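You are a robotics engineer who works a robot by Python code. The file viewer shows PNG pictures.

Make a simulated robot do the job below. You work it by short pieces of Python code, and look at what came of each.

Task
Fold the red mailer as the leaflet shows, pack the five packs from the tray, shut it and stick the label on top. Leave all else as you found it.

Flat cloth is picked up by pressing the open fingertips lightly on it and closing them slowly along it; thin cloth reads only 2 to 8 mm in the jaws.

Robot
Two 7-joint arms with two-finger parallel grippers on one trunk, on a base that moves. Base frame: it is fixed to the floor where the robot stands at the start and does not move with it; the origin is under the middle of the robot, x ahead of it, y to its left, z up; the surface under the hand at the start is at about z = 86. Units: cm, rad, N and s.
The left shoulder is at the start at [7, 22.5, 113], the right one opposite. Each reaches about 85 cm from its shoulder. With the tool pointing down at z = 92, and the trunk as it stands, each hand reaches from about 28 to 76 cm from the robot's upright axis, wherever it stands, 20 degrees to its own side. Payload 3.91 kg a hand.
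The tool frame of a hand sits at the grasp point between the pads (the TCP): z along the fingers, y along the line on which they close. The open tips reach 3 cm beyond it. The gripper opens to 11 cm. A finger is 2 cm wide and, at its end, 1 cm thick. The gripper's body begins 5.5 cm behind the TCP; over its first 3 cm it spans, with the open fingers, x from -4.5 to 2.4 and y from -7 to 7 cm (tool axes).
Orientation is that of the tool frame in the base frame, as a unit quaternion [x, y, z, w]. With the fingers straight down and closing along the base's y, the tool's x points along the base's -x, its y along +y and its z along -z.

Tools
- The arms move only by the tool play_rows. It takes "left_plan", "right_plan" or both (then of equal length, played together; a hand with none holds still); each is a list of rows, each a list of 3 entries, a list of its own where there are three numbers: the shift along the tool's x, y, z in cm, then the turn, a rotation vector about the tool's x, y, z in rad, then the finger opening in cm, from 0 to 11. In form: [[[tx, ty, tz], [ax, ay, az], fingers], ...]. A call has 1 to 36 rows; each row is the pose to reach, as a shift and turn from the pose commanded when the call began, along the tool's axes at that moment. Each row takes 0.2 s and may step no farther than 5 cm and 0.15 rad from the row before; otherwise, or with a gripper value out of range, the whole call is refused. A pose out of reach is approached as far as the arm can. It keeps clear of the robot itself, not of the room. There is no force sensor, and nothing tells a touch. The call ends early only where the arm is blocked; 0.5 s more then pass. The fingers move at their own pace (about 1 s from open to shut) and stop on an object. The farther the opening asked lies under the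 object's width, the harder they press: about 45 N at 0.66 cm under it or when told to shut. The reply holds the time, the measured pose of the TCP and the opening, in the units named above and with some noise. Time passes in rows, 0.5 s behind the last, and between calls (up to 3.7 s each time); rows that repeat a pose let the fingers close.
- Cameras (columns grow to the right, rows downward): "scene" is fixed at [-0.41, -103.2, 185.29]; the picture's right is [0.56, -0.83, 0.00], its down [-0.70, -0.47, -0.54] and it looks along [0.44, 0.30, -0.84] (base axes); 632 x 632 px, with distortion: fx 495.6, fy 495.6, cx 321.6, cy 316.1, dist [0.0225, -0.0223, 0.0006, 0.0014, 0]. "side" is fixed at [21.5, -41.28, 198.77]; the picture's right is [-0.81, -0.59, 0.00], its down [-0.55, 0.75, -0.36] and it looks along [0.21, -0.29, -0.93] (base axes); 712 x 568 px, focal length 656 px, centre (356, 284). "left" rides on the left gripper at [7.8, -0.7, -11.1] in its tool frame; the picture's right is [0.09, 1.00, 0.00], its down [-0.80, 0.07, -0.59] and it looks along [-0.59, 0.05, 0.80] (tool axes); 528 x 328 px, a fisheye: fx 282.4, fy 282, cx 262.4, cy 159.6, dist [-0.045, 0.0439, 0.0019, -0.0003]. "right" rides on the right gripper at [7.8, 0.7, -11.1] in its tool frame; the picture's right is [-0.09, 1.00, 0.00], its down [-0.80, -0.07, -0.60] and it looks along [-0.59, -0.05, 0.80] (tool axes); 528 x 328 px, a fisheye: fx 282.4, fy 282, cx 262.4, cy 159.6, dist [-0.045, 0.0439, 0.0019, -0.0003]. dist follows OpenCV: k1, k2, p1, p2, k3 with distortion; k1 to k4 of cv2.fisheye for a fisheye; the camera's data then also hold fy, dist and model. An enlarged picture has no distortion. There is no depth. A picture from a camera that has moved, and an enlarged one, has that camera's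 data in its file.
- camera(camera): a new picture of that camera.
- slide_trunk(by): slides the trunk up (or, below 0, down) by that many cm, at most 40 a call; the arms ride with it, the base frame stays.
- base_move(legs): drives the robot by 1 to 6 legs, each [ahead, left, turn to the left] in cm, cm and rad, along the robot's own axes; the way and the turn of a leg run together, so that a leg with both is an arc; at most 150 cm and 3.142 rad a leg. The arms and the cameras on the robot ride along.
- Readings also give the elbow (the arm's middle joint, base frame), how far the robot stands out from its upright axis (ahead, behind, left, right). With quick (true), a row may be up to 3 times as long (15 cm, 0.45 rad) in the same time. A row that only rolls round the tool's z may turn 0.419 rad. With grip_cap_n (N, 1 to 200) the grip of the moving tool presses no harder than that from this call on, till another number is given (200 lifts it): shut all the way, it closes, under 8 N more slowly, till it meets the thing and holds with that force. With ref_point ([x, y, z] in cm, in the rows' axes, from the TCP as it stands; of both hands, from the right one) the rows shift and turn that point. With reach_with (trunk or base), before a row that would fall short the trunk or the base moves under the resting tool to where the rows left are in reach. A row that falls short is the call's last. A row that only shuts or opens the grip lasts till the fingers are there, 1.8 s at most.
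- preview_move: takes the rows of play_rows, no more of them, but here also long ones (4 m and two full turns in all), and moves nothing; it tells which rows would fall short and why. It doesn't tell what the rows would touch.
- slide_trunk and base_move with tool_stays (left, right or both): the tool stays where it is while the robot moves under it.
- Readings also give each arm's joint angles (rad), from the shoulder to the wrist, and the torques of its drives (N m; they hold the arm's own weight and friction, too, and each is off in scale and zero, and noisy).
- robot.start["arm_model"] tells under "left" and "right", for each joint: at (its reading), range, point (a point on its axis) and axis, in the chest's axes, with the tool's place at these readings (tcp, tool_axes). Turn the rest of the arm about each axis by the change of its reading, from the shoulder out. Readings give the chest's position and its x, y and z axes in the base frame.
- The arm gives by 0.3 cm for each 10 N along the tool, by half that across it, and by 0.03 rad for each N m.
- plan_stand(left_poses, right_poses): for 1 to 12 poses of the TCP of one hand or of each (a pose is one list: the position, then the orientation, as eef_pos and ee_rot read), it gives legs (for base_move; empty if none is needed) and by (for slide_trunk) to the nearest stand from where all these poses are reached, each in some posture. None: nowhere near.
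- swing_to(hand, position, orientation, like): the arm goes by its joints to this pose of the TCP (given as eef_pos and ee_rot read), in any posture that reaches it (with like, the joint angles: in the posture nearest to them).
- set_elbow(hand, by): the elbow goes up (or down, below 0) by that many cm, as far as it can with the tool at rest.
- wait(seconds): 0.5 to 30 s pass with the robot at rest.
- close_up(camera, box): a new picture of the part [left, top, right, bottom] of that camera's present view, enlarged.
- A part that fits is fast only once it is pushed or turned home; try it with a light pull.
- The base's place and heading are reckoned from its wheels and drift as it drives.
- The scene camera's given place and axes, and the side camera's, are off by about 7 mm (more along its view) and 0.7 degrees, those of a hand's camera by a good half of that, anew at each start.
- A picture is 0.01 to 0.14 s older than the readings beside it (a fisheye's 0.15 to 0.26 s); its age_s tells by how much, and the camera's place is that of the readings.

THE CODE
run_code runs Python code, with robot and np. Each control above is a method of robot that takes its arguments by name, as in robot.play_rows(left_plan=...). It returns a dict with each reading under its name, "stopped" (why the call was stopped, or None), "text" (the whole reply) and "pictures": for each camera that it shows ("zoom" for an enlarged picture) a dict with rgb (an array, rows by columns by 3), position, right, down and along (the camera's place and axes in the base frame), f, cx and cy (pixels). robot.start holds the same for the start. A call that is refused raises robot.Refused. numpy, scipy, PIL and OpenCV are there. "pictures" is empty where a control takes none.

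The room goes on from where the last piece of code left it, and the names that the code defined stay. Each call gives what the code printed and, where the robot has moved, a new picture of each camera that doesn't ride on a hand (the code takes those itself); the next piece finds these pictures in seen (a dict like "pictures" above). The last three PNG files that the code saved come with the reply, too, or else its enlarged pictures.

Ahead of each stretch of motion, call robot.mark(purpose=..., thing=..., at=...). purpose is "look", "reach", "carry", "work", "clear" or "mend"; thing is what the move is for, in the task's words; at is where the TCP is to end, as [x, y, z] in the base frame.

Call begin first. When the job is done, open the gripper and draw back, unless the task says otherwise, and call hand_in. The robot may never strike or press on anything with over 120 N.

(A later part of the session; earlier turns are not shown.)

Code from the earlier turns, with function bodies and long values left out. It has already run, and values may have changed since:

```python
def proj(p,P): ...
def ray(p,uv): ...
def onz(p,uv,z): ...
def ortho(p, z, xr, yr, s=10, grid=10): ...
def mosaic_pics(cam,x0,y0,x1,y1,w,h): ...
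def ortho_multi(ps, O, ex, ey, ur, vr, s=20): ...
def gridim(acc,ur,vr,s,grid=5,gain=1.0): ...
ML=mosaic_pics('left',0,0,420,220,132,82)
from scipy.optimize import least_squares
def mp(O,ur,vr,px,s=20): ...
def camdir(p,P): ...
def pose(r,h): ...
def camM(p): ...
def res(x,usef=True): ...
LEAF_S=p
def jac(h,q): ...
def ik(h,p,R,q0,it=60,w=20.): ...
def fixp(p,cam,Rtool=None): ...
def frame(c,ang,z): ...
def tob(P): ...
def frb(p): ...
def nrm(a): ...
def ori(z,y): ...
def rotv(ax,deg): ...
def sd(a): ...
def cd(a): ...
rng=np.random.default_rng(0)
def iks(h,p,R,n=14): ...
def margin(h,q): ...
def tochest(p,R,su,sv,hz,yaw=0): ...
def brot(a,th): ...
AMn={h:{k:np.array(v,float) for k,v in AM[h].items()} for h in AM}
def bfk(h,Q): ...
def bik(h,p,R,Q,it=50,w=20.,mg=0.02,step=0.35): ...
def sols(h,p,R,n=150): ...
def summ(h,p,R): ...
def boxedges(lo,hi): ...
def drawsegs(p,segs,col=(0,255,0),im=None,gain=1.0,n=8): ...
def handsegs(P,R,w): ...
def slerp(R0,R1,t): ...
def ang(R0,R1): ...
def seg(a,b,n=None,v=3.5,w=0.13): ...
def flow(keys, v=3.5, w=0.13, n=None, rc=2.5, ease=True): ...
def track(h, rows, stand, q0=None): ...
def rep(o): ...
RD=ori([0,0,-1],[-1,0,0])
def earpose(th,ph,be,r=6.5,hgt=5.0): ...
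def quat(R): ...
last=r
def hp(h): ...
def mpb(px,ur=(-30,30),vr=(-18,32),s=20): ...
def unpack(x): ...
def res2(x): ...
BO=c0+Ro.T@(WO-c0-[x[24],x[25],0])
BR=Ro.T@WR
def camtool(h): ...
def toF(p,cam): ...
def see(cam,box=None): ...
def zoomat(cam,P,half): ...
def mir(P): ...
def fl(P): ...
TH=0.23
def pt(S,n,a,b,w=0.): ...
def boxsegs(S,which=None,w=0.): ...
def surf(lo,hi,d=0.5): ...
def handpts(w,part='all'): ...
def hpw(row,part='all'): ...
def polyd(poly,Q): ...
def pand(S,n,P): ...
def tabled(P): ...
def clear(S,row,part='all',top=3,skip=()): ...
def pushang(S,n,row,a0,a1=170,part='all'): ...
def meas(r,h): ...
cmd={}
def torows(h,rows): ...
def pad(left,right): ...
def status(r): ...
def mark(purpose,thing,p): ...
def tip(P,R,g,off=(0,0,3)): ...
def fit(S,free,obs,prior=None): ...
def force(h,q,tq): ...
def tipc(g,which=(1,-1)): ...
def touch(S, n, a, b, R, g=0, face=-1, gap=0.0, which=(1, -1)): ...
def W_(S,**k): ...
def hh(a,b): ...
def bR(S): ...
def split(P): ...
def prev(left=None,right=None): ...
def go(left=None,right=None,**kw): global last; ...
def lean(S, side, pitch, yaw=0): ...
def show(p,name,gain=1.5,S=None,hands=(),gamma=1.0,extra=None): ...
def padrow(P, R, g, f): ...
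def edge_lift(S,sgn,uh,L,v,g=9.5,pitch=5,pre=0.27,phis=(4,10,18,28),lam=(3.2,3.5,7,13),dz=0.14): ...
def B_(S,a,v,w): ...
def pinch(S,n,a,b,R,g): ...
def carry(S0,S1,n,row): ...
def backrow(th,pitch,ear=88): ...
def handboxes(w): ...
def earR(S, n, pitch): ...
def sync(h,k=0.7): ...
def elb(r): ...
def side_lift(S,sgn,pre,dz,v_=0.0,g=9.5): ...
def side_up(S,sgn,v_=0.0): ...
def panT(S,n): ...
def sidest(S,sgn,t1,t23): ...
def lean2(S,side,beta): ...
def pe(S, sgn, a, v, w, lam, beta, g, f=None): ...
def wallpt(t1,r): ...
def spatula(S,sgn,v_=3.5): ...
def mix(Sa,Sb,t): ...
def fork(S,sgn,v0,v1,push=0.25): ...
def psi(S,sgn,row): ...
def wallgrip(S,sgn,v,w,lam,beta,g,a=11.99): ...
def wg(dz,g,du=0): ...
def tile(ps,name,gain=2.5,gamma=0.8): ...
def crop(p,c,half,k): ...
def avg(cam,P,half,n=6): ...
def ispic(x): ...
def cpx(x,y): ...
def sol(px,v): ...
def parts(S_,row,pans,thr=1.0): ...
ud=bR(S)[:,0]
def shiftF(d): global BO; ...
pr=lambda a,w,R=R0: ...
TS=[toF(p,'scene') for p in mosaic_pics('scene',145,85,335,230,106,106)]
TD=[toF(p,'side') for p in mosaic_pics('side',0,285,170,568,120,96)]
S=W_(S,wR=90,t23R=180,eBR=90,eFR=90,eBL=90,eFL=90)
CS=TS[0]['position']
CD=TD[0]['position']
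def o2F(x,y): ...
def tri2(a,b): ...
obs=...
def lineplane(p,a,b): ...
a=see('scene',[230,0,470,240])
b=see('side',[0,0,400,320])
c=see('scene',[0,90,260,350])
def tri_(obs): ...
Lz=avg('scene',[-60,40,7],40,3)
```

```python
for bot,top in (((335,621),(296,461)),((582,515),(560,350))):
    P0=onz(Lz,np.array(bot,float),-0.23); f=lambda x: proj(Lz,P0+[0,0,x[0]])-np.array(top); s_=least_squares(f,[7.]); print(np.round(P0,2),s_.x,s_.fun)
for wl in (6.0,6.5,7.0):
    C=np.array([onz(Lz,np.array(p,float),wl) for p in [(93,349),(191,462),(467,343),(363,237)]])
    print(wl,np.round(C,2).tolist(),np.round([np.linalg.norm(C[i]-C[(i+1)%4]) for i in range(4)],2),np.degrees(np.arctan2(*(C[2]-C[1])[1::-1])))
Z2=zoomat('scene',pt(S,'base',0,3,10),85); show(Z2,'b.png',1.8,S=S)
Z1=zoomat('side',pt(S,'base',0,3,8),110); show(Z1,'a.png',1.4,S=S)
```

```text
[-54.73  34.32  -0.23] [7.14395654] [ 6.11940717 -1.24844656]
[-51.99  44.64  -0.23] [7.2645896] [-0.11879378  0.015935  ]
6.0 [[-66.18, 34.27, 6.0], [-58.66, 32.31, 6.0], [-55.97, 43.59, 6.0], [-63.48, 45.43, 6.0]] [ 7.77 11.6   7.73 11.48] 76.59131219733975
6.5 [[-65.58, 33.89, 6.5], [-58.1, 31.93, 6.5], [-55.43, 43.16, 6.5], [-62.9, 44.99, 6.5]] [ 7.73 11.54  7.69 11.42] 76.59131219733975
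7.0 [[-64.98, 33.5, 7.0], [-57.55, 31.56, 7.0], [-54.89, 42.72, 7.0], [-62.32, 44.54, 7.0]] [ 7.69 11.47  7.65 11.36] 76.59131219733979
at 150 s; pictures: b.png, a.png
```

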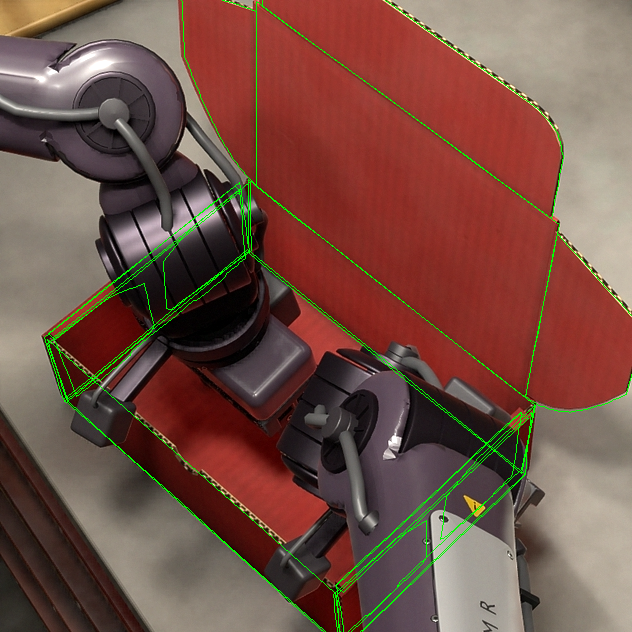

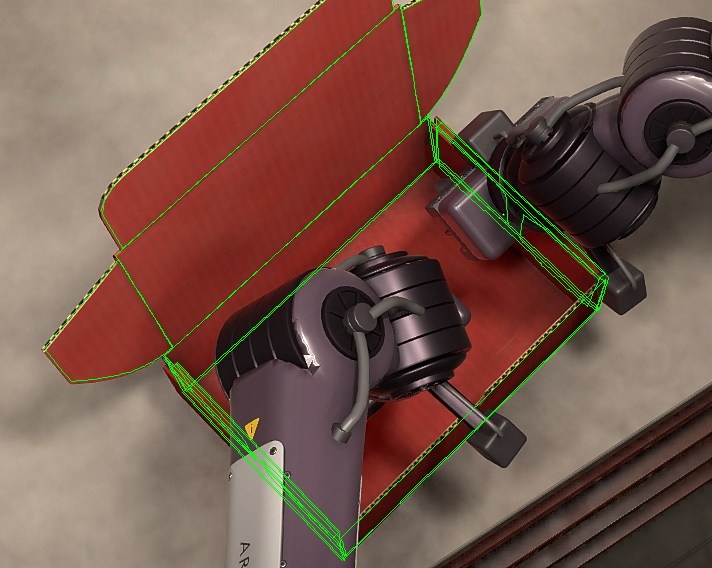

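```python
import time
def Rv(yaw,pitch=0): return rotv([0,0,1],yaw)@rotv([1,0,0],pitch)@RD
PK={'pan':((-43.9,16.66),-27.9,9.5,10.9,1.15),'duck':((-36.05,30.8),-21.7,8.8,12.8,1.6),'bean':((-45.93,30.68),-8,4.55,6.15,1.12),'sugar':((-44.4,37.8),18.6,3.6,5.0,0.9),'onion':((-38.6,43.35),-94.5,4.1,10.9,0.9)}
def flaprow(S_,sgn,psi=75,s=12.3,d=4.4,g=0.):
    n='fR' if sgn>0 else 'fL'; Rp,t=panT(S_,n); ed=Rp[:,0]*sgn; es=Rp[:,1]
    z=-(cd(psi)*ed+sd(psi)*es); x=sd(psi)*ed-cd(psi)*es
    return (pt(S_,n,sgn*(11.23+d),15.2+s,-TH/2),np.stack([x,np.cross(z,x),z],1),g)
def labelR(head,pitch,roll=90): return rotv([0,0,1],head-90)@rotv([1,0,0],pitch)@RD@rotv([0,0,1],roll)
def reach(h,poses,stands,seeds):
    # poses: list over stands of (p,R); returns best margin for each stand
    N=len(stands); pc=np.zeros((N,3)); Rc=np.zeros((N,3,3))
    for i,(st,(p,R)) in enumerate(zip(stands,poses)): pc[i],Rc[i]=tochest(p,R,*st)
    K=len(seeds); Q=np.tile(np.array(seeds),(N,1)); Q,e,pts=bik(h,np.repeat(pc,K,0),np.repeat(Rc,K,0),Q,25)
    rg=AMn[h]['range']; mg=np.minimum(Q-rg[:,0],rg[:,1]-Q).min(1); mg=np.where(e<0.1,mg,-e/10).reshape(N,K)
    return mg.max(1),Q.reshape(N,K,7)[np.arange(N),mg.argmax(1)]
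base_seed=np.array([0.7,0.5,-1.2,1.3,-0.7,-0.7,1.8])
seeds=[base_seed+rng.normal(0,0.3,7)*(k>0)+np.array([0,0,0,0,0,0,j]) for k in range(3) for j in (0,-1.6,-3.2)]
seeds=np.clip(seeds,AMn['left']['range'][:,0]+0.1,AMn['left']['range'][:,1]-0.1)
st=[(su,-12.6-0.256*su-33.5/cd(14.4),hz,yaw) for su in (-45,-38,-31,-24) for yaw in (-45,-35,-25,-15) for hz in (110,120,130,143)]
t0=time.time(); res={}
for k in ('pan','duck','sugar','onion'):
    P=(np.array([*PK[k][0],3.3]),Rv(PK[k][1])); res[k]=reach('left',[P]*len(st),st,seeds)[0]
res['onion2']=reach('left',[(np.array([*PK['onion'][0],3.3]),Rv(85.5))]*len(st),st,seeds)[0]
for rl in (90,-90): res['lab%d'%rl]=reach('left',[(np.array([-61.5,31.3,7.2]),labelR(76.6,86,rl))]*len(st),st,seeds)[0]
print(time.time()-t0,list(res))
for i,s_ in enumerate(st): print(np.round(s_,0),[round(float(res[k][i]),2) for k in res])
```

```text
2.973031759262085 ['pan', 'duck', 'sugar', 'onion', 'onion2', 'lab90', 'lab-90']
[-45. -36. 110. -45.] [-0.08, 0.03, 0.03, 0.03, 0.03, 0.33, 0.02]
[-45. -36. 120. -45.] [0.02, 0.03, 0.04, 0.31, 0.24, 0.19, 0.07]
[-45. -36. 130. -45.] [0.19, 0.2, 0.31, 0.19, 0.51, 0.27, 0.05]
[-45. -36. 143. -45.] [0.51, 0.65, 0.54, -0.37, -0.37, 0.38, 0.05]
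[-45. -36. 110. -35.] [0.05, 0.02, 0.02, 0.25, 0.18, 0.37, 0.05]
[-45. -36. 120. -35.] [0.03, 0.03, 0.12, 0.12, 0.4, 0.34, 0.14]
[-45. -36. 130. -35.] [0.06, 0.3, 0.4, -0.14, -0.14, 0.36, 0.2]
[-45. -36. 143. -35.] [0.47, 0.5, -0.03, -0.6, -0.6, 0.51, 0.28]
[-45. -36. 110. -25.] [0.09, 0.05, 0.04, -0.15, -0.16, 0.43, 0.12]
[-45. -36. 120. -25.] [0.11, 0.11, 0.37, -0.23, -0.23, 0.62, 0.3]
[-45. -36. 130. -25.] [0.12, 0.45, 0.52, -0.44, -0.48, 0.62, 0.44]
[-45. -36. 143. -25.] [0.51, -0.07, -0.32, -0.86, -0.87, 0.7, 0.57]
[-45. -36. 110. -15.] [0.08, 0.09, 0.23, -0.48, -0.48, 0.53, 0.51]
[-45. -36. 120. -15.] [0.1, 0.24, 0.32, -0.55, -0.58, 0.72, 0.7]
[-45. -36. 130. -15.] [0.15, 0.26, -0.17, -0.76, -0.77, 0.88, 0.71]
[-45. -36. 143. -15.] [0.49, -0.39, -0.66, -1.17, -1.17, 0.85, 0.77]
[-38. -37. 110. -45.] [0.02, 0.06, 0.22, 0.04, 0.04, 0.39, 0.07]
[-38. -37. 120. -45.] [0.06, 0.06, 0.07, 0.3, 0.24, 0.24, 0.03]
[-38. -37. 130. -45.] [0.31, 0.18, 0.32, 0.19, 0.52, 0.16, 0.02]
[-38. -37. 143. -45.] [0.62, 0.57, 0.42, -0.44, -0.45, 0.42, 0.15]
[-38. -37. 110. -35.] [0.06, 0.03, 0.02, 0.17, 0.18, 0.49, 0.09]
[-38. -37. 120. -35.] [0.03, 0.02, 0.12, 0.16, 0.4, 0.42, 0.02]
[-38. -37. 130. -35.] [0.15, 0.27, 0.41, -0.15, -0.15, 0.39, 0.02]
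[-38. -37. 143. -35.] [0.47, 0.54, -0.06, -0.58, -0.6, 0.5, 0.19]
[-38. -37. 110. -25.] [0.07, 0.06, 0.07, -0.12, -0.12, 0.54, 0.02]
[-38. -37. 120. -25.] [0.08, 0.08, 0.24, -0.2, -0.2, 0.61, 0.08]
[-38. -37. 130. -25.] [0.12, 0.42, 0.5, -0.4, -0.4, 0.62, 0.24]
[-38. -37. 143. -25.] [0.47, 0.08, -0.33, -0.83, -0.83, 0.75, 0.46]
[-38. -37. 110. -15.] [0.08, 0.04, 0.22, -0.44, -0.42, 0.61, 0.6]
[-38. -37. 120. -15.] [0.1, 0.24, 0.33, -0.51, -0.52, 0.81, 0.78]
[-38. -37. 130. -15.] [0.12, 0.39, -0.16, -0.71, -0.72, 0.95, 0.81]
[-38. -37. 143. -15.] [0.52, -0.28, -0.61, -1.11, -1.14, 0.78, 0.8]
[-31. -39. 110. -45.] [0.08, 0.23, 0.26, 0.07, 0.07, 0.39, 0.21]
[-31. -39. 120. -45.] [0.46, 0.02, 0.09, 0.34, 0.27, 0.24, 0.08]
[-31. -39. 130. -45.] [0.63, 0.19, 0.39, 0.1, 0.37, 0.12, 0.09]
[-31. -39. 143. -45.] [0.72, 0.54, 0.09, -0.49, -0.49, 0.52, 0.26]
[-31. -39. 110. -35.] [0.04, 0.02, 0.02, 0.21, 0.24, 0.54, 0.16]
[-31. -39. 120. -35.] [0.02, 0.03, 0.16, 0.1, 0.37, 0.44, 0.06]
[-31. -39. 130. -35.] [0.24, 0.27, 0.47, -0.19, -0.22, 0.47, 0.04]
[-31. -39. 143. -35.] [0.55, 0.52, -0.19, -0.66, -0.64, 0.49, 0.22]
[-31. -39. 110. -25.] [0.05, 0.05, 0.17, -0.15, -0.15, 0.7, 0.37]
[-31. -39. 120. -25.] [0.07, 0.08, 0.29, -0.23, -0.23, 0.61, 0.02]
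[-31. -39. 130. -25.] [0.14, 0.42, 0.33, -0.44, -0.44, 0.61, 0.07]
[-31. -39. 143. -25.] [0.55, 0.08, -0.41, -0.87, -0.9, 0.63, 0.4]
[-31. -39. 110. -15.] [0.07, 0.04, 0.29, -0.45, -0.46, 0.75, 0.52]
[-31. -39. 120. -15.] [0.09, 0.22, 0.1, -0.53, -0.53, 0.95, 0.75]
[-31. -39. 130. -15.] [0.1, 0.46, -0.21, -0.73, -0.76, 1.04, 0.91]
[-31. -39. 143. -15.] [0.51, -0.24, -0.66, -1.13, -1.17, 0.56, 0.59]
[-24. -41. 110. -45.] [0.34, 0.14, 0.24, 0.15, 0.15, 0.42, 0.23]
[-24. -41. 120. -45.] [0.5, 0.02, 0.16, 0.29, 0.36, 0.16, 0.09]
[-24. -41. 130. -45.] [0.69, 0.22, 0.54, -0.11, -0.22, 0.27, 0.11]
[-24. -41. 143. -45.] [0.82, 0.56, -0.15, -0.61, -0.76, 0.09, 0.09]
[-24. -41. 110. -35.] [0.02, 0.03, 0.03, 0.24, 0.26, 0.57, 0.28]
[-24. -41. 120. -35.] [0.07, 0.04, 0.25, -0.07, -0.06, 0.41, 0.23]
[-24. -41. 130. -35.] [0.31, 0.31, 0.44, -0.34, -0.34, 0.53, 0.27]
[-24. -41. 143. -35.] [0.62, 0.42, -0.36, -0.83, -0.84, 0.1, 0.1]
[-24. -41. 110. -25.] [0.04, 0.04, 0.15, -0.26, -0.26, 0.75, 0.39]
[-24. -41. 120. -25.] [0.05, 0.07, 0.4, -0.34, -0.34, 0.6, 0.02]
[-24. -41. 130. -25.] [0.17, 0.46, -0.05, -0.56, -0.56, 0.64, 0.23]
[-24. -41. 143. -25.] [0.48, 0.08, -0.57, -1.0, -1.02, 0.11, 0.13]
[-24. -41. 110. -15.] [0.06, 0.02, -0.03, -0.53, -0.54, 0.94, 0.56]
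[-24. -41. 120. -15.] [0.08, 0.3, -0.13, -0.61, -0.6, 1.04, 0.72]
[-24. -41. 130. -15.] [0.1, 0.49, -0.34, -0.78, -0.78, 1.05, 0.96]
[-24. -41. 143. -15.] [0.63, -0.27, -0.77, -1.2, -1.21, -0.1, -0.1]
at 150 s; pictures: none, as the robot has not moved
```

```python
def lidposes(S_):
    o={}
    for h,sgn,n in (('left',-1,'fL'),('right',1,'fR')):
        for th,ld in ((0,0),(50,0),(100,0),(98,30),(98,58)):
            o[(h,'f%d_%d'%(th,ld))]=flaprow(W_(S_,lid=ld,**{n:th}),sgn)[:2]
    o[('left','tk1')]=(B_(S_,0,-9,22),lean(S_,0,35)); o[('left','tk2')]=(B_(S_,0,-10,11),lean(S_,0,70))
    o[('right','stop')]=(B_(S_,1,10.5,6),lean(S_,0,0))
    o[('left','put')]=(B_(S_,2,-7,9.3),labelR(90+S_['yaw'],80,90)); o[('right','press')]=(B_(S_,2,4,10.5),lean(S_,-15,5))
    o[('left','pl1')]=(B_(S_,-5,0,3.2),lean(S_,0,0)); o[('left','pl2')]=(B_(S_,5,0,3.2),lean(S_,0,0)); o[('left','hi')]=(B_(S_,5,-1,14),lean(S_,0,0))
    return o
S00=W_(S,u=0,v=0,yaw=0)
o=lidposes(S00); st=[(su,-db,hz,0) for su in (0,) for db in (44,48,52,56,60) for hz in (120,130,143)]
res={k:reach(k[0],[v]*len(st),st,seeds)[0] for k,v in o.items()}
print([k[0][0]+k[1] for k in res])
for i,s_ in enumerate(st): print(s_,[round(float(res[k][i]),2) for k in res])
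o=lidposes(S); st=[(su,-12.6-0.256*su-33.5/cd(14.4),hz,yaw) for su in (-38,-31,-24,-17) for yaw in (-45,-35) for hz in (130,143)]
res={k:reach(k[0],[v]*len(st),st,seeds)[0] for k,v in o.items()}
for i,s_ in enumerate(st): print(np.round(s_),[round(float(res[k][i]),2) for k in res])
```

```text
['lf0_0', 'lf50_0', 'lf100_0', 'lf98_30', 'lf98_58', 'rf0_0', 'rf50_0', 'rf100_0', 'rf98_30', 'rf98_58', 'ltk1', 'ltk2', 'rstop', 'lput', 'rpress', 'lpl1', 'lpl2', 'lhi']
(0, -44, 120, 0) [0.14, 0.13, 0.02, 0.09, 0.05, 0.14, 0.13, 0.02, 0.09, 0.07, 0.09, 0.21, 0.09, 0.23, 0.16, 0.08, 0.03, 0.03]
(0, -44, 130, 0) [0.16, 0.14, 0.02, 0.25, 0.28, 0.16, 0.14, 0.02, 0.24, 0.27, 0.07, 0.43, 0.14, 0.32, 0.29, 0.12, 0.15, 0.03]
(0, -44, 143, 0) [0.18, 0.18, 0.18, 0.47, 0.31, 0.18, 0.18, 0.18, 0.47, 0.32, 0.33, 0.42, 0.3, 0.39, 0.4, 0.43, 0.29, 0.18]
(0, -48, 120, 0) [0.11, 0.11, 0.04, 0.09, 0.14, 0.11, 0.11, 0.04, 0.1, 0.13, 0.11, 0.21, 0.09, 0.26, 0.23, 0.11, 0.1, 0.06]
(0, -48, 130, 0) [0.14, 0.13, 0.05, 0.34, 0.35, 0.14, 0.13, 0.05, 0.33, 0.35, 0.07, 0.42, 0.15, 0.37, 0.28, 0.15, 0.14, 0.1]
(0, -48, 143, 0) [0.16, 0.17, 0.22, 0.59, 0.38, 0.16, 0.18, 0.22, 0.58, 0.39, 0.38, 0.37, 0.21, 0.37, 0.39, 0.43, 0.26, 0.16]
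(0, -52, 120, 0) [0.05, 0.12, 0.03, 0.14, 0.25, 0.05, 0.12, 0.03, 0.15, 0.24, 0.12, 0.21, 0.12, 0.3, 0.22, 0.1, 0.1, 0.06]
(0, -52, 130, 0) [0.1, 0.12, 0.04, 0.45, 0.34, 0.1, 0.12, 0.03, 0.46, 0.35, 0.09, 0.38, 0.2, 0.42, 0.28, 0.19, 0.15, 0.1]
(0, -52, 143, 0) [0.12, 0.17, 0.28, 0.71, 0.49, 0.12, 0.18, 0.28, 0.7, 0.5, 0.44, 0.33, -0.15, 0.34, 0.38, 0.41, 0.17, 0.16]
(0, -56, 120, 0) [-0.07, 0.1, 0.02, 0.2, 0.38, -0.07, 0.1, 0.02, 0.2, 0.37, 0.03, 0.33, 0.15, 0.35, 0.21, 0.1, 0.1, 0.05]
(0, -56, 130, 0) [0.08, 0.11, 0.03, 0.5, 0.45, 0.09, 0.11, 0.03, 0.51, 0.47, 0.13, 0.34, 0.09, 0.43, 0.27, 0.21, 0.13, 0.1]
(0, -56, 143, 0) [0.06, 0.19, 0.33, 0.83, 0.6, 0.07, 0.19, 0.33, 0.83, 0.6, 0.49, 0.29, -0.45, 0.35, 0.4, 0.34, -0.01, 0.15]
(0, -60, 120, 0) [0.11, 0.08, 0.02, 0.27, 0.49, 0.11, 0.08, 0.02, 0.27, 0.48, 0.03, 0.44, -0.16, 0.4, 0.19, 0.1, 0.05, 0.02]
(0, -60, 130, 0) [0.09, 0.1, 0.13, 0.56, 0.61, 0.09, 0.11, 0.13, 0.57, 0.63, 0.2, 0.34, -0.34, 0.4, 0.25, 0.24, 0.09, 0.02]
(0, -60, 143, 0) [-0.14, 0.39, 0.39, 0.89, 0.7, -0.14, 0.38, 0.37, 0.89, 0.71, 0.55, 0.39, -0.75, 0.38, 0.27, 0.18, -0.35, 0.1]
[-38. -37. 130. -45.] [0.16, 0.08, 0.07, 0.1, -0.4, -0.55, 0.09, 0.17, 0.55, 0.83, -0.08, -0.25, -0.02, -0.04, 0.17, 0.22, 0.11, 0.05]
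[-38. -37. 143. -45.] [0.26, 0.17, 0.14, 0.2, 0.07, -0.73, -0.08, 0.33, 0.88, 1.12, 0.11, 0.02, -0.47, -0.27, 0.2, 0.37, -0.19, 0.11]
[-38. -37. 130. -35.] [0.21, 0.1, 0.07, 0.08, -0.22, -0.21, 0.16, 0.08, 0.6, 0.72, -0.2, -0.01, 0.26, -0.21, 0.19, 0.12, -0.38, -0.27]
[-38. -37. 143. -35.] [0.22, 0.2, 0.19, 0.26, 0.16, -0.4, 0.12, 0.39, 0.95, 1.08, 0.15, -0.31, -0.1, -0.58, 0.36, 0.15, -0.64, -0.4]
[-31. -39. 130. -45.] [0.15, 0.05, 0.07, 0.04, -0.43, -0.39, 0.18, 0.11, 0.52, 0.72, 0.05, -0.5, -0.35, -0.39, 0.21, 0.16, 0.2, 0.09]
[-31. -39. 143. -45.] [0.3, 0.1, 0.11, 0.21, 0.02, -0.59, 0.08, 0.27, 0.89, 1.03, 0.05, 0.06, -0.73, 0.15, 0.14, 0.43, 0.29, 0.21]
[-31. -39. 130. -35.] [0.22, 0.1, 0.07, 0.1, -0.29, -0.51, 0.1, 0.09, 0.55, 0.59, -0.04, -0.28, 0.16, -0.14, 0.21, 0.2, 0.11, 0.03]
[-31. -39. 143. -35.] [0.24, 0.15, 0.14, 0.25, 0.1, -0.24, 0.21, 0.32, 0.87, 0.97, 0.11, 0.12, -0.1, -0.12, 0.28, 0.32, -0.02, 0.1]
[-24. -41. 130. -45.] [0.13, 0.02, 0.05, 0.05, 0.02, -0.26, 0.06, 0.11, 0.46, 0.64, 0.06, -0.59, -0.65, -0.12, 0.2, 0.13, 0.2, 0.08]
[-24. -41. 143. -45.] [0.35, 0.2, 0.11, 0.28, 0.05, -0.45, 0.11, 0.19, 0.86, 0.95, 0.05, -0.09, -0.69, -0.03, 0.05, 0.49, 0.4, 0.25]
[-24. -41. 130. -35.] [0.21, 0.11, 0.07, 0.08, 0.04, -0.35, 0.12, 0.09, 0.46, 0.52, 0.07, -0.43, 0.05, -0.16, 0.24, 0.15, 0.19, 0.05]
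[-24. -41. 143. -35.] [0.26, 0.12, 0.13, 0.3, 0.07, -0.13, 0.17, 0.23, 0.82, 0.92, 0.07, 0.06, -0.27, 0.11, 0.31, 0.43, 0.3, 0.2]
[-17. -43. 130. -45.] [0.08, 0.02, 0.09, 0.06, 0.04, -0.39, 0.02, 0.09, 0.4, 0.63, 0.07, -0.64, -0.66, 0.03, 0.04, 0.12, 0.15, 0.06]
[-17. -43. 143. -45.] [0.4, 0.34, 0.14, 0.33, 0.03, -0.52, 0.02, 0.06, 0.72, 0.83, 0.06, 0.02, -0.93, 0.03, -0.16, 0.45, 0.48, 0.21]
[-17. -43. 130. -35.] [0.18, 0.1, 0.06, 0.1, 0.02, -0.23, 0.15, 0.09, 0.37, 0.52, 0.06, -0.5, -0.31, 0.02, 0.25, 0.13, 0.18, 0.07]
[-17. -43. 143. -35.] [0.29, 0.21, 0.13, 0.4, 0.08, -0.41, 0.19, 0.18, 0.82, 0.91, 0.09, 0.03, -0.58, 0.02, 0.24, 0.48, 0.39, 0.24]
at 150 s; pictures: none, as the robot has not moved
```

```python
def boxat(su,sv,yaw,db,lat,dyaw=0):
    M_=rotv([0,0,1],yaw); p=np.array([su,sv,0])+M_@[lat,db,0]; return W_(S,u=p[0],v=p[1],yaw=yaw+dyaw)
def edge_margin(S_): return min((P[1]+12.6+0.256*P[0])*cd(14.4) for P in [B_(S_,a,b,0) for a in (-12.5,12.5) for b in (-8.2,8.2)])
cands=[]
for su in (-44,-40,-36,-32):
    for yaw in (-44,-40,-37):
        sv=-12.6-0.256*su-33/cd(14.4)
        for db,lat,dy in ((50,0,0),(50,-4,0),(50,-4,5),(48,-6,7),(52,-2,3),(52,-5,6)):
            Sb=boxat(su,sv,yaw,db,lat,dy)
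            if edge_margin(Sb)>2.0: cands.append((su,sv,yaw,db,lat,dy,Sb))
print(len(cands))
def flaprow_(S_,sgn): return flaprow(S_,sgn,psi=70)
os_=[lidposes(c_[6]) for c_ in cands]
st143=[(c_[0],c_[1],143,c_[2]) for c_ in cands]; st130=[(c_[0],c_[1],130,c_[2]) for c_ in cands]
res={}
for k in os_[0]:
    res[k[0][0]+k[1]]=reach(k[0],[o[k] for o in os_],st130 if k[1] in ('pl1','pl2','hi') else st143,seeds)[0]
for k in ('pan','duck','bean','sugar'): res[k]=reach('left',[(np.array([*PK[k][0],3.3]),Rv(PK[k][1]))]*len(cands),st130,seeds)[0]
res['onion']=reach('left',[(np.array([*PK['onion'][0],3.3]),Rv(85.5))]*len(cands),st130,seeds)[0]
res['onionhi']=reach('left',[(np.array([*PK['onion'][0],7]),Rv(85.5))]*len(cands),st130,seeds)[0]
res['lab']=reach('left',[(np.array([-61.5,31.3,7.2]),labelR(76.6,86,90))]*len(cands),st143,seeds)[0]
print(list(res)); Mx=np.array(list(res.values())).T
for i in np.argsort(-Mx.min(1))[:14]:
    c_=cands[i]; print(np.round(c_[:6],1),np.round([c_[6]['u'],c_[6]['v'],c_[6]['yaw'],edge_margin(c_[6])],1),np.round(Mx[i],2).tolist())
```

```text
32
['lf0_0', 'lf50_0', 'lf100_0', 'lf98_30', 'lf98_58', 'rf0_0', 'rf50_0', 'rf100_0', 'rf98_30', 'rf98_58', 'ltk1', 'ltk2', 'rstop', 'lput', 'rpress', 'lpl1', 'lpl2', 'lhi', 'pan', 'duck', 'bean', 'sugar', 'onion', 'onionhi', 'lab']
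[-44.  -35.4 -37.   50.   -4.    0. ] [-17.1   6.9 -37.    2.3] [0.13, 0.17, 0.24, 0.6, 0.5, 0.16, 0.18, 0.26, 0.71, 0.38, 0.41, 0.45, -0.12, 0.47, 0.4, 0.15, 0.15, 0.1, 0.1, 0.26, 0.17, 0.36, -0.02, 0.41, 0.46]
[-40.  -36.4 -37.   50.   -4.    0. ] [-13.1   5.9 -37.    2.3] [0.13, 0.17, 0.24, 0.6, 0.5, 0.16, 0.18, 0.26, 0.71, 0.38, 0.41, 0.45, -0.12, 0.47, 0.4, 0.15, 0.15, 0.1, 0.15, 0.24, 0.17, 0.37, 0.09, 0.44, 0.45]
[-32.  -38.5 -37.   50.   -4.    0. ] [ -5.1   3.9 -37.    2.3] [0.13, 0.17, 0.24, 0.6, 0.5, 0.16, 0.18, 0.26, 0.71, 0.38, 0.41, 0.45, -0.12, 0.47, 0.4, 0.15, 0.15, 0.1, 0.26, 0.23, 0.2, 0.42, -0.05, 0.33, 0.45]
[-36.  -37.5 -37.   50.   -4.    0. ] [ -9.1   4.9 -37.    2.3] [0.13, 0.17, 0.24, 0.6, 0.5, 0.16, 0.18, 0.26, 0.71, 0.38, 0.41, 0.45, -0.12, 0.47, 0.4, 0.15, 0.15, 0.1, 0.21, 0.23, 0.18, 0.38, -0.01, 0.41, 0.45]
[-36.  -37.5 -37.   48.   -6.    7. ] [-11.9   4.5 -30.    2.3] [0.16, 0.18, 0.19, 0.51, 0.28, 0.15, 0.18, 0.25, 0.68, 0.51, 0.35, 0.13, -0.16, 0.41, 0.39, 0.13, 0.18, 0.05, 0.21, 0.23, 0.18, 0.38, -0.01, 0.41, 0.45]
[-32.  -38.5 -37.   48.   -6.    7. ] [ -7.9   3.5 -30.    2.3] [0.16, 0.18, 0.19, 0.51, 0.28, 0.15, 0.18, 0.25, 0.68, 0.51, 0.35, 0.13, -0.16, 0.41, 0.39, 0.13, 0.18, 0.05, 0.26, 0.23, 0.2, 0.42, -0.05, 0.33, 0.45]
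[-40.  -36.4 -37.   48.   -6.    7. ] [-15.9   5.5 -30.    2.3] [0.16, 0.18, 0.19, 0.51, 0.28, 0.15, 0.18, 0.25, 0.68, 0.51, 0.35, 0.13, -0.16, 0.41, 0.39, 0.13, 0.18, 0.05, 0.15, 0.24, 0.17, 0.37, 0.09, 0.44, 0.45]
[-44.  -35.4 -37.   48.   -6.    7. ] [-19.9   6.5 -30.    2.3] [0.16, 0.18, 0.19, 0.51, 0.28, 0.15, 0.18, 0.25, 0.68, 0.51, 0.35, 0.13, -0.16, 0.41, 0.39, 0.13, 0.18, 0.05, 0.1, 0.26, 0.17, 0.36, -0.02, 0.41, 0.46]
[-44.  -35.4 -37.   50.   -4.    5. ] [-17.1   6.9 -32.    3.1] [0.15, 0.17, 0.22, 0.59, 0.36, 0.13, 0.18, 0.27, 0.71, 0.53, 0.39, 0.11, -0.18, 0.38, 0.39, 0.15, 0.16, 0.1, 0.1, 0.26, 0.17, 0.36, -0.02, 0.41, 0.46]
[-40.  -36.4 -37.   50.   -4.    5. ] [-13.1   5.9 -32.    3.1] [0.15, 0.17, 0.22, 0.59, 0.36, 0.13, 0.18, 0.27, 0.71, 0.53, 0.39, 0.11, -0.18, 0.38, 0.39, 0.15, 0.16, 0.1, 0.15, 0.24, 0.17, 0.37, 0.09, 0.44, 0.45]
[-32.  -38.5 -37.   50.   -4.    5. ] [ -5.1   3.9 -32.    3.1] [0.15, 0.17, 0.22, 0.59, 0.36, 0.13, 0.18, 0.27, 0.71, 0.53, 0.39, 0.11, -0.18, 0.38, 0.39, 0.15, 0.16, 0.1, 0.26, 0.23, 0.2, 0.42, -0.05, 0.33, 0.45]
[-36.  -37.5 -37.   50.   -4.    5. ] [ -9.1   4.9 -32.    3.1] [0.15, 0.17, 0.22, 0.59, 0.36, 0.13, 0.18, 0.27, 0.71, 0.53, 0.39, 0.11, -0.18, 0.38, 0.39, 0.15, 0.16, 0.1, 0.21, 0.23, 0.18, 0.38, -0.01, 0.41, 0.45]
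[-36.  -37.5 -37.   52.   -2.    3. ] [ -6.3   5.3 -34.    3.8] [0.13, 0.17, 0.26, 0.68, 0.43, 0.2, 0.18, 0.29, 0.74, 0.55, 0.42, 0.13, -0.23, 0.34, 0.39, 0.19, 0.15, 0.1, 0.21, 0.23, 0.18, 0.38, -0.01, 0.41, 0.45]
[-32.  -38.5 -37.   52.   -2.    3. ] [ -2.3   4.3 -34.    3.8] [0.13, 0.17, 0.26, 0.68, 0.43, 0.2, 0.18, 0.29, 0.74, 0.55, 0.42, 0.13, -0.23, 0.34, 0.39, 0.19, 0.15, 0.1, 0.26, 0.23, 0.2, 0.42, -0.05, 0.33, 0.45]
at 150 s; pictures: none, as the robot has not moved
```

```python
def robotF(r):
    x,y,th=r['robot x, y, heading']; p=(np.array([x,y,0])-BO*[1,1,0])@BR; d=np.array([np.cos(th),np.sin(th),0])@BR
    return p[0],p[1],np.degrees(np.arctan2(d[1],d[0]))-90
A0=robotF(last); print(A0)
BST=(-37.0,-37.2,-41.0); SB=W_(S,u=-6.7,v=5.3,yaw=-37.0)
def pre(row):
    # where a pose wanted at stand B is, if the robot still stands at A
    M_=rotv([0,0,1],A0[2]-BST[2]); return (np.array([A0[0],A0[1],0])+M_@(np.asarray(row[0],float)-[BST[0],BST[1],0]),M_@row[1],row[2])
dk=PK['duck']; Rd=Rv(dk[1]); GD=np.array([*dk[0],0])-2.5*rotv([0,0,1],dk[1])[:,1]
preL=pre((GD+[0,0,10.5],Rd,9.6))
cR=cmd['right']; mR=meas(last,'right'); grip=(np.array([mR[0][0],cR[0][1],cR[0][2]])+0.03*ud,cR[1],0.0)
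tgt=carry(S,SB,'base',grip); preR=pre((tgt[0]+[0,0,1.5],tgt[1],0.0))
cL=cmd['left']
Lr=[(cL[0]+[0,0,1.1],cL[1],7.0)]+flow([(cL[0]+[0,0,1.1],cL[1],7.0),(cL[0]+[-0.5,-0.3,11],cL[1],7.0),(np.array([-14,-2,14.5]),Rv(2,8),8.0),preL],n=19,rc=3.5)
Rr=[grip]*7+flow([grip,(grip[0]+[0,0,1.3],grip[1],0.),preR],n=13,rc=0.8)
print(np.round(preL[0],1),np.round(preR[0],1))
for a_,b_ in zip(Lr,Rr):
    M_=b_[1]@grip[1].T; t_=b_[0]+M_@(np.array([S['u'],S['v'],0])-grip[0]); Sx=W_(S,u=t_[0],v=t_[1],w=t_[2],yaw=S['yaw']+np.degrees(np.arctan2(M_[1,0],M_[0,0])))
    print(np.round(a_[0],1),clear(Sx,a_,top=2),hh(a_,b_))
prev(Lr,Rr)
```

```text
(np.float64(-2.9057091737731344), np.float64(-46.98240459413682), np.float64(0.1900481802038314))
[-46.1   2.5  10.5] [3.6 9.6 5.7]
[-1.2  0.4  3.2] [('base', 0.12), ('table', 0.35)] 2.9
[-1.3  0.3  5.5] [('base', 2.4), ('table', 2.63)] 3.0
[-1.5  0.2  8. ] [('iL', 3.86), ('sL', 3.99)] 3.1
[-1.7  0.2 10.6] [('iL', 4.16), ('sL', 4.29)] 3.4
[-2.7 -0.1 12.5] [('iL', 3.79), ('sL', 3.83)] 4.3
[-4.9 -0.5 13.5] [('sL', 3.14), ('iL', 3.23)] 6.5
[-8.  -1.  13.8] [('sL', 3.39), ('wL', 3.5)] 9.4
[-11.   -1.5  14.2] [('iL', 4.53), ('sL', 4.54)] 12.4
[-14.2  -1.7  14.3] [('sL', 2.69), ('iL', 2.79)] 15.3
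[-17.3  -1.5  14.1] [('sL', 2.3), ('wL', 2.43)] 17.6
[-20.6  -1.1  13.7] [('wL', 3.01), ('sL', 3.02)] 20.0
[-23.7  -0.7  13.3] [('wL', 4.76), ('sL', 4.84)] 22.2
[-27.   -0.2  12.9] [('wL', 6.85), ('sL', 6.96)] 24.5
[-30.    0.2  12.5] [('wL', 8.85), ('sL', 8.97)] 26.5
[-33.1   0.6  12.1] [('table', 9.28), ('fL', 10.05)] 28.6
[-36.    1.1  11.8] [('table', 8.92), ('fL', 10.94)] 30.7
[-38.8   1.4  11.4] [('table', 8.6), ('fL', 12.02)] 32.6
[-41.4   1.8  11.1] [('table', 8.28), ('fL', 13.23)] 34.3
[-43.9   2.1  10.8] [('table', 8.0), ('fL', 14.57)] 36.0
[-46.1   2.5  10.5] [('table', 7.73), ('fL', 15.84)] 37.5
20 rows: every row is in reach
at 150 s; pictures: scene, side
```

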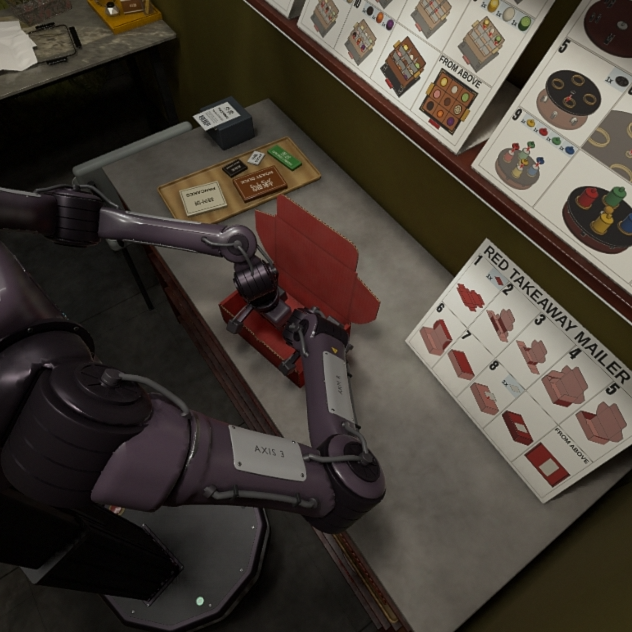

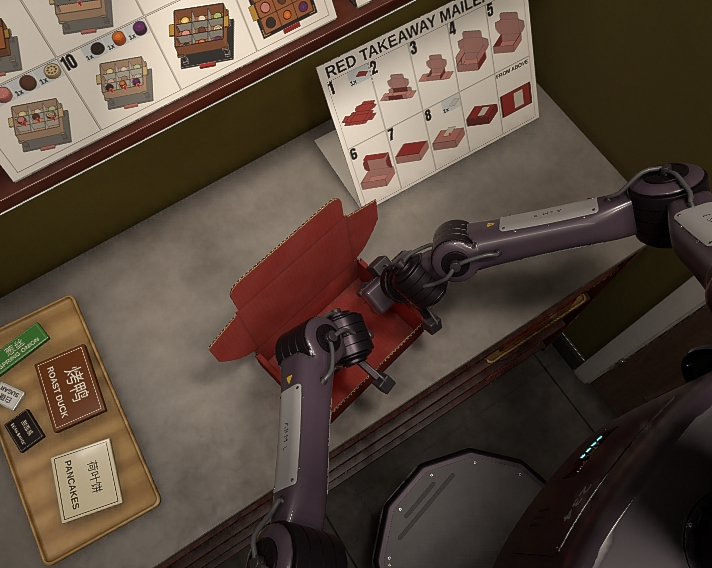

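```python
mark('carry','folded mailer: take it along to the tray',preR[0])
go(Lr,Rr,grip_cap_n=30)
GRIP0=(grip,dict(S))
mR=meas(last,'right'); M_=mR[1]@grip[1].T; t_=mR[0]+M_@(np.array([S['u'],S['v'],0])-grip[0]); Sx=W_(S,u=t_[0],v=t_[1],w=t_[2],yaw=S['yaw']+np.degrees(np.arctan2(M_[1,0],M_[0,0])))
Z2=zoomat('scene',pt(Sx,'base',0,3,8),85); show(Z2,'b.png',1.8,S=Sx)
```

```text
t 156.1 stopped None
  left at [-46.35   2.64  10.26] err [-0.22  0.18 -0.24] rot [ 0.1  0.  -0.4] g 9.6 q [1.06, 0.98, -1.43, 1.14, -1.18, -0.13, 2.01] tq [15.8, 4.8, 6.9, 1.1, -0.0, -0.1, 0.0]
  right at [3.69 9.6  5.76] err [ 0.09 -0.05  0.02] rot [ 0.   0.1 -0.1] g 0.9 q [0.75, 0.4, -1.27, 1.26, -0.58, -0.83, 1.68] tq [12.8, -1.2, 6.0, 4.8, 1.1, 0.0, 0.1]
at 156 s; pictures: scene, side, b.png
```

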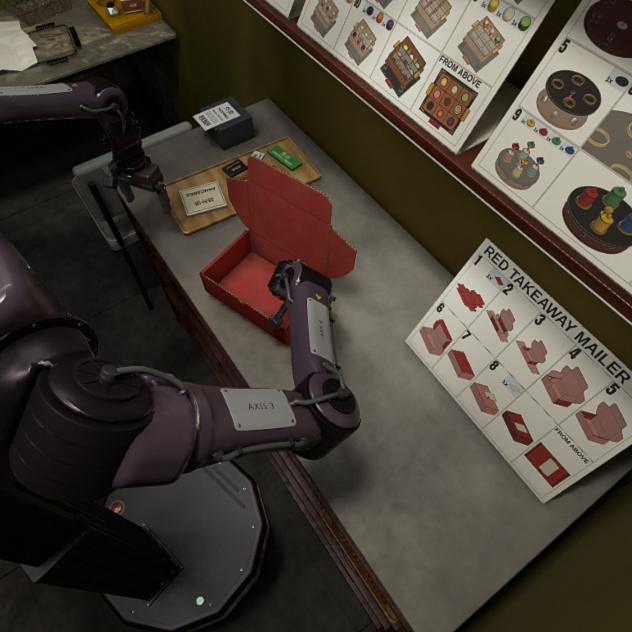

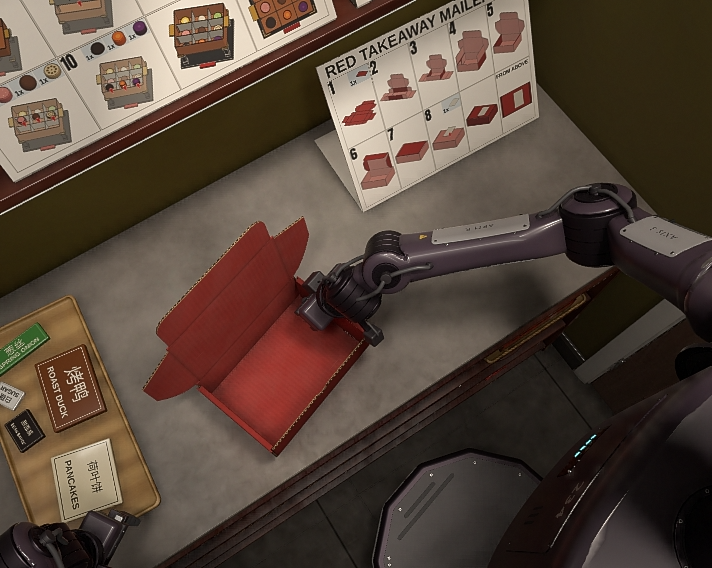

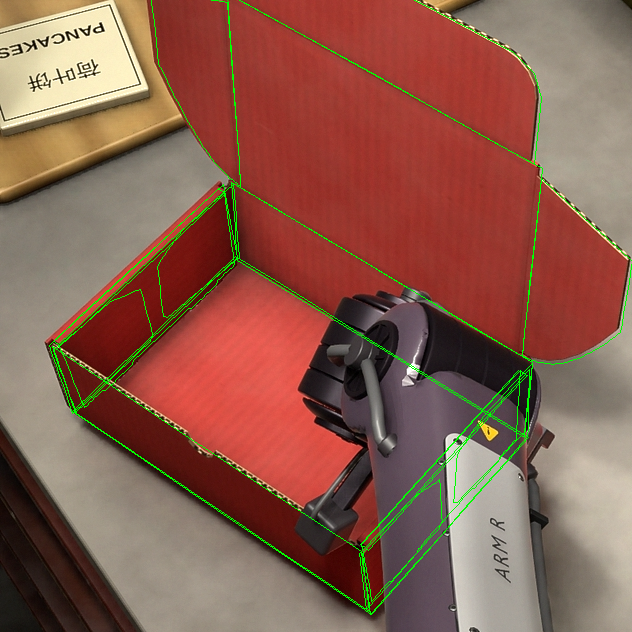

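```python
def leg(A_,B_t):
    th=np.radians(B_t[2]-A_[2]); d=rotv([0,0,1],-A_[2])@[B_t[0]-A_[0],B_t[1]-A_[1],0]; ah,le=d[1],-d[0]
    V=np.array([[np.sin(th),-(1-np.cos(th))],[1-np.cos(th),np.sin(th)]])/th if abs(th)>1e-6 else np.eye(2)
    x=np.linalg.solve(V,[ah,le]); return [float(x[0]),float(x[1]),float(th)]
A0=robotF(last); lg=leg(A0,BST); print(lg)
mark('carry','folded mailer: take it along to the tray',tgt[0]+[0,0,1.5])
r=robot.base_move(legs=[lg]); last=r; print(r['stopped']); A1=robotF(r); print(A1)
M_=rotv([0,0,1],A1[2]-A0[2])
for h in cmd: cmd[h]=(np.array([A1[0],A1[1],0])+M_@(cmd[h][0]-[A0[0],A0[1],0]),M_@cmd[h][1],cmd[h][2])
status(r)
hl=see('left'); show(hl,'a.png',1.0)
```

```text
[-2.777952102563005, 36.13880869320997, -0.7189019597996554]
None
(np.float64(-36.33766539268709), np.float64(-37.3535571357636), np.float64(-41.40668774629394))
  left at [-35.5   28.54  10.34] err [ 0.34  0.22 -0.16] rot [ 0.1 -0.  -0.4] g 9.6 q [1.06, 0.98, -1.43, 1.14, -1.18, -0.13, 2.01] tq [14.8, 4.4, 6.6, 0.5, 0.1, 0.0, -0.1]
  right at [6.46 0.58 5.55] err [ 0.33 -0.1  -0.19] rot [-0.1  0.  -0.3] g 0.9 q [0.75, 0.4, -1.27, 1.26, -0.58, -0.84, 1.68] tq [13.4, -1.8, 6.0, 4.6, 0.9, -0.0, 0.1]
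at 159 s; pictures: scene, side, a.png
```

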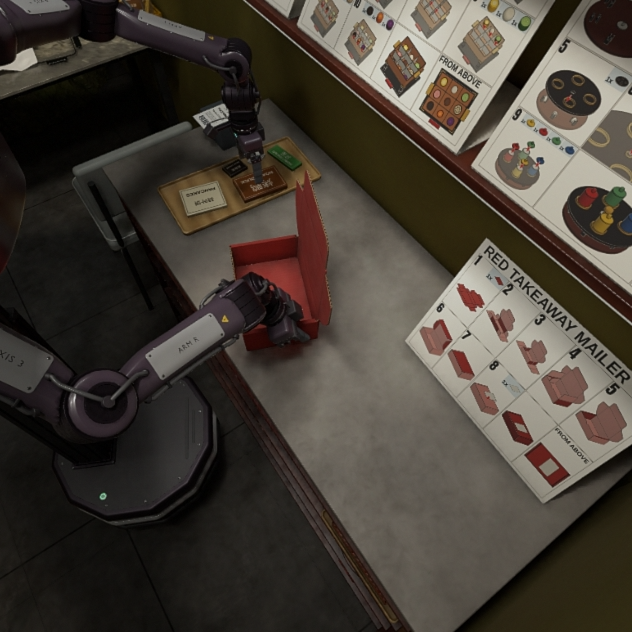

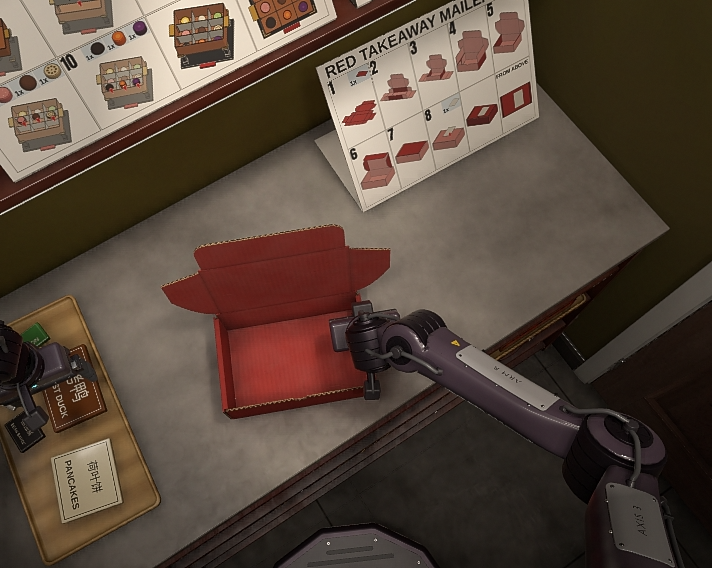

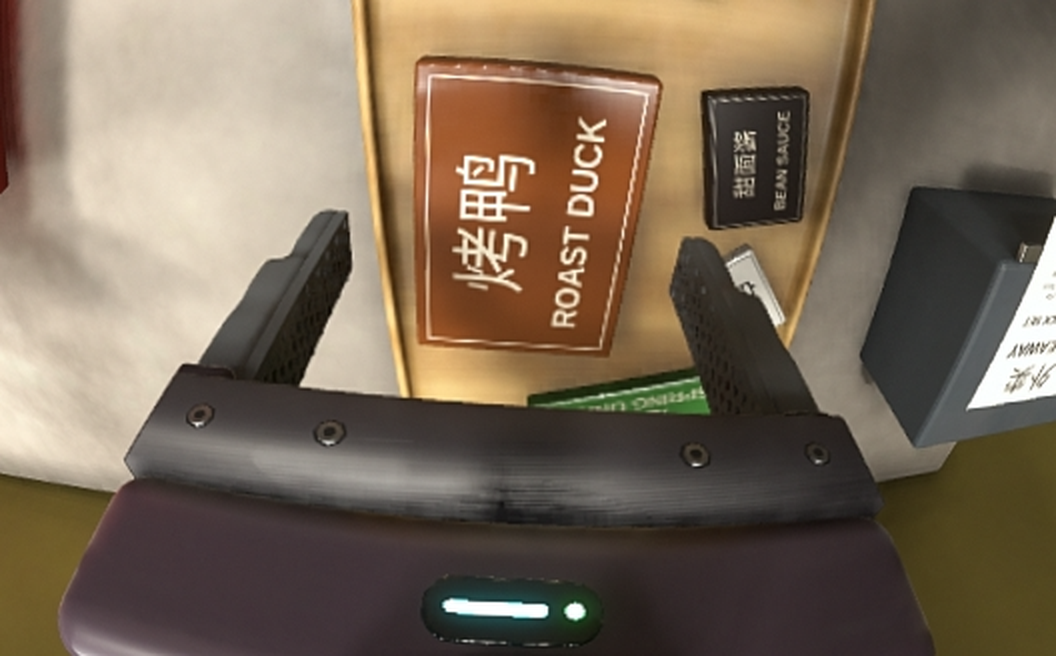

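```python
HL=[toF(p,'left') for p in mosaic_pics('left',160,0,528,230,110,110)]
ur,vr=(-52,-26),(21,43)
gridim(ortho_multi(HL,[0,0,1.58],[1,0,0],[0,1,0],ur,vr,40),ur,vr,40,2,1.2).save('a.png')
mR=meas(last,'right'); M_=mR[1]@grip[1].T; t_=mR[0]+M_@(np.array([S['u'],S['v'],0])-grip[0]); Sx=W_(S,u=t_[0],v=t_[1],w=t_[2],yaw=S['yaw']+np.degrees(np.arctan2(M_[1,0],M_[0,0])))
print(Sx)
Z1=zoomat('side',pt(Sx,'base',0,3,8),105); show(Z1,'b.png',1.4,S=Sx,hands=('right',))
Z2=zoomat('scene',pt(Sx,'base',0,3,10),95); show(Z2,'c.png',1.8,S=Sx,hands=('right',))
```

```text
{'front': 89.5, 'u': np.float64(-5.383609129299706), 'v': np.float64(4.888103495277253), 'yaw': np.float64(-37.70849408109967), 'eFL': 90, 'eFR': 90, 'eBL': 90, 'eBR': 90, 'back': 84.5, 'lid': -0.19, 'wL': 90, 't23L': 180, 'roll': 0, 'w': np.float64(1.3104351029798487), 'wR': 90, 't23R': 180}
at 159 s; pictures: a.png, b.png, c.png
```

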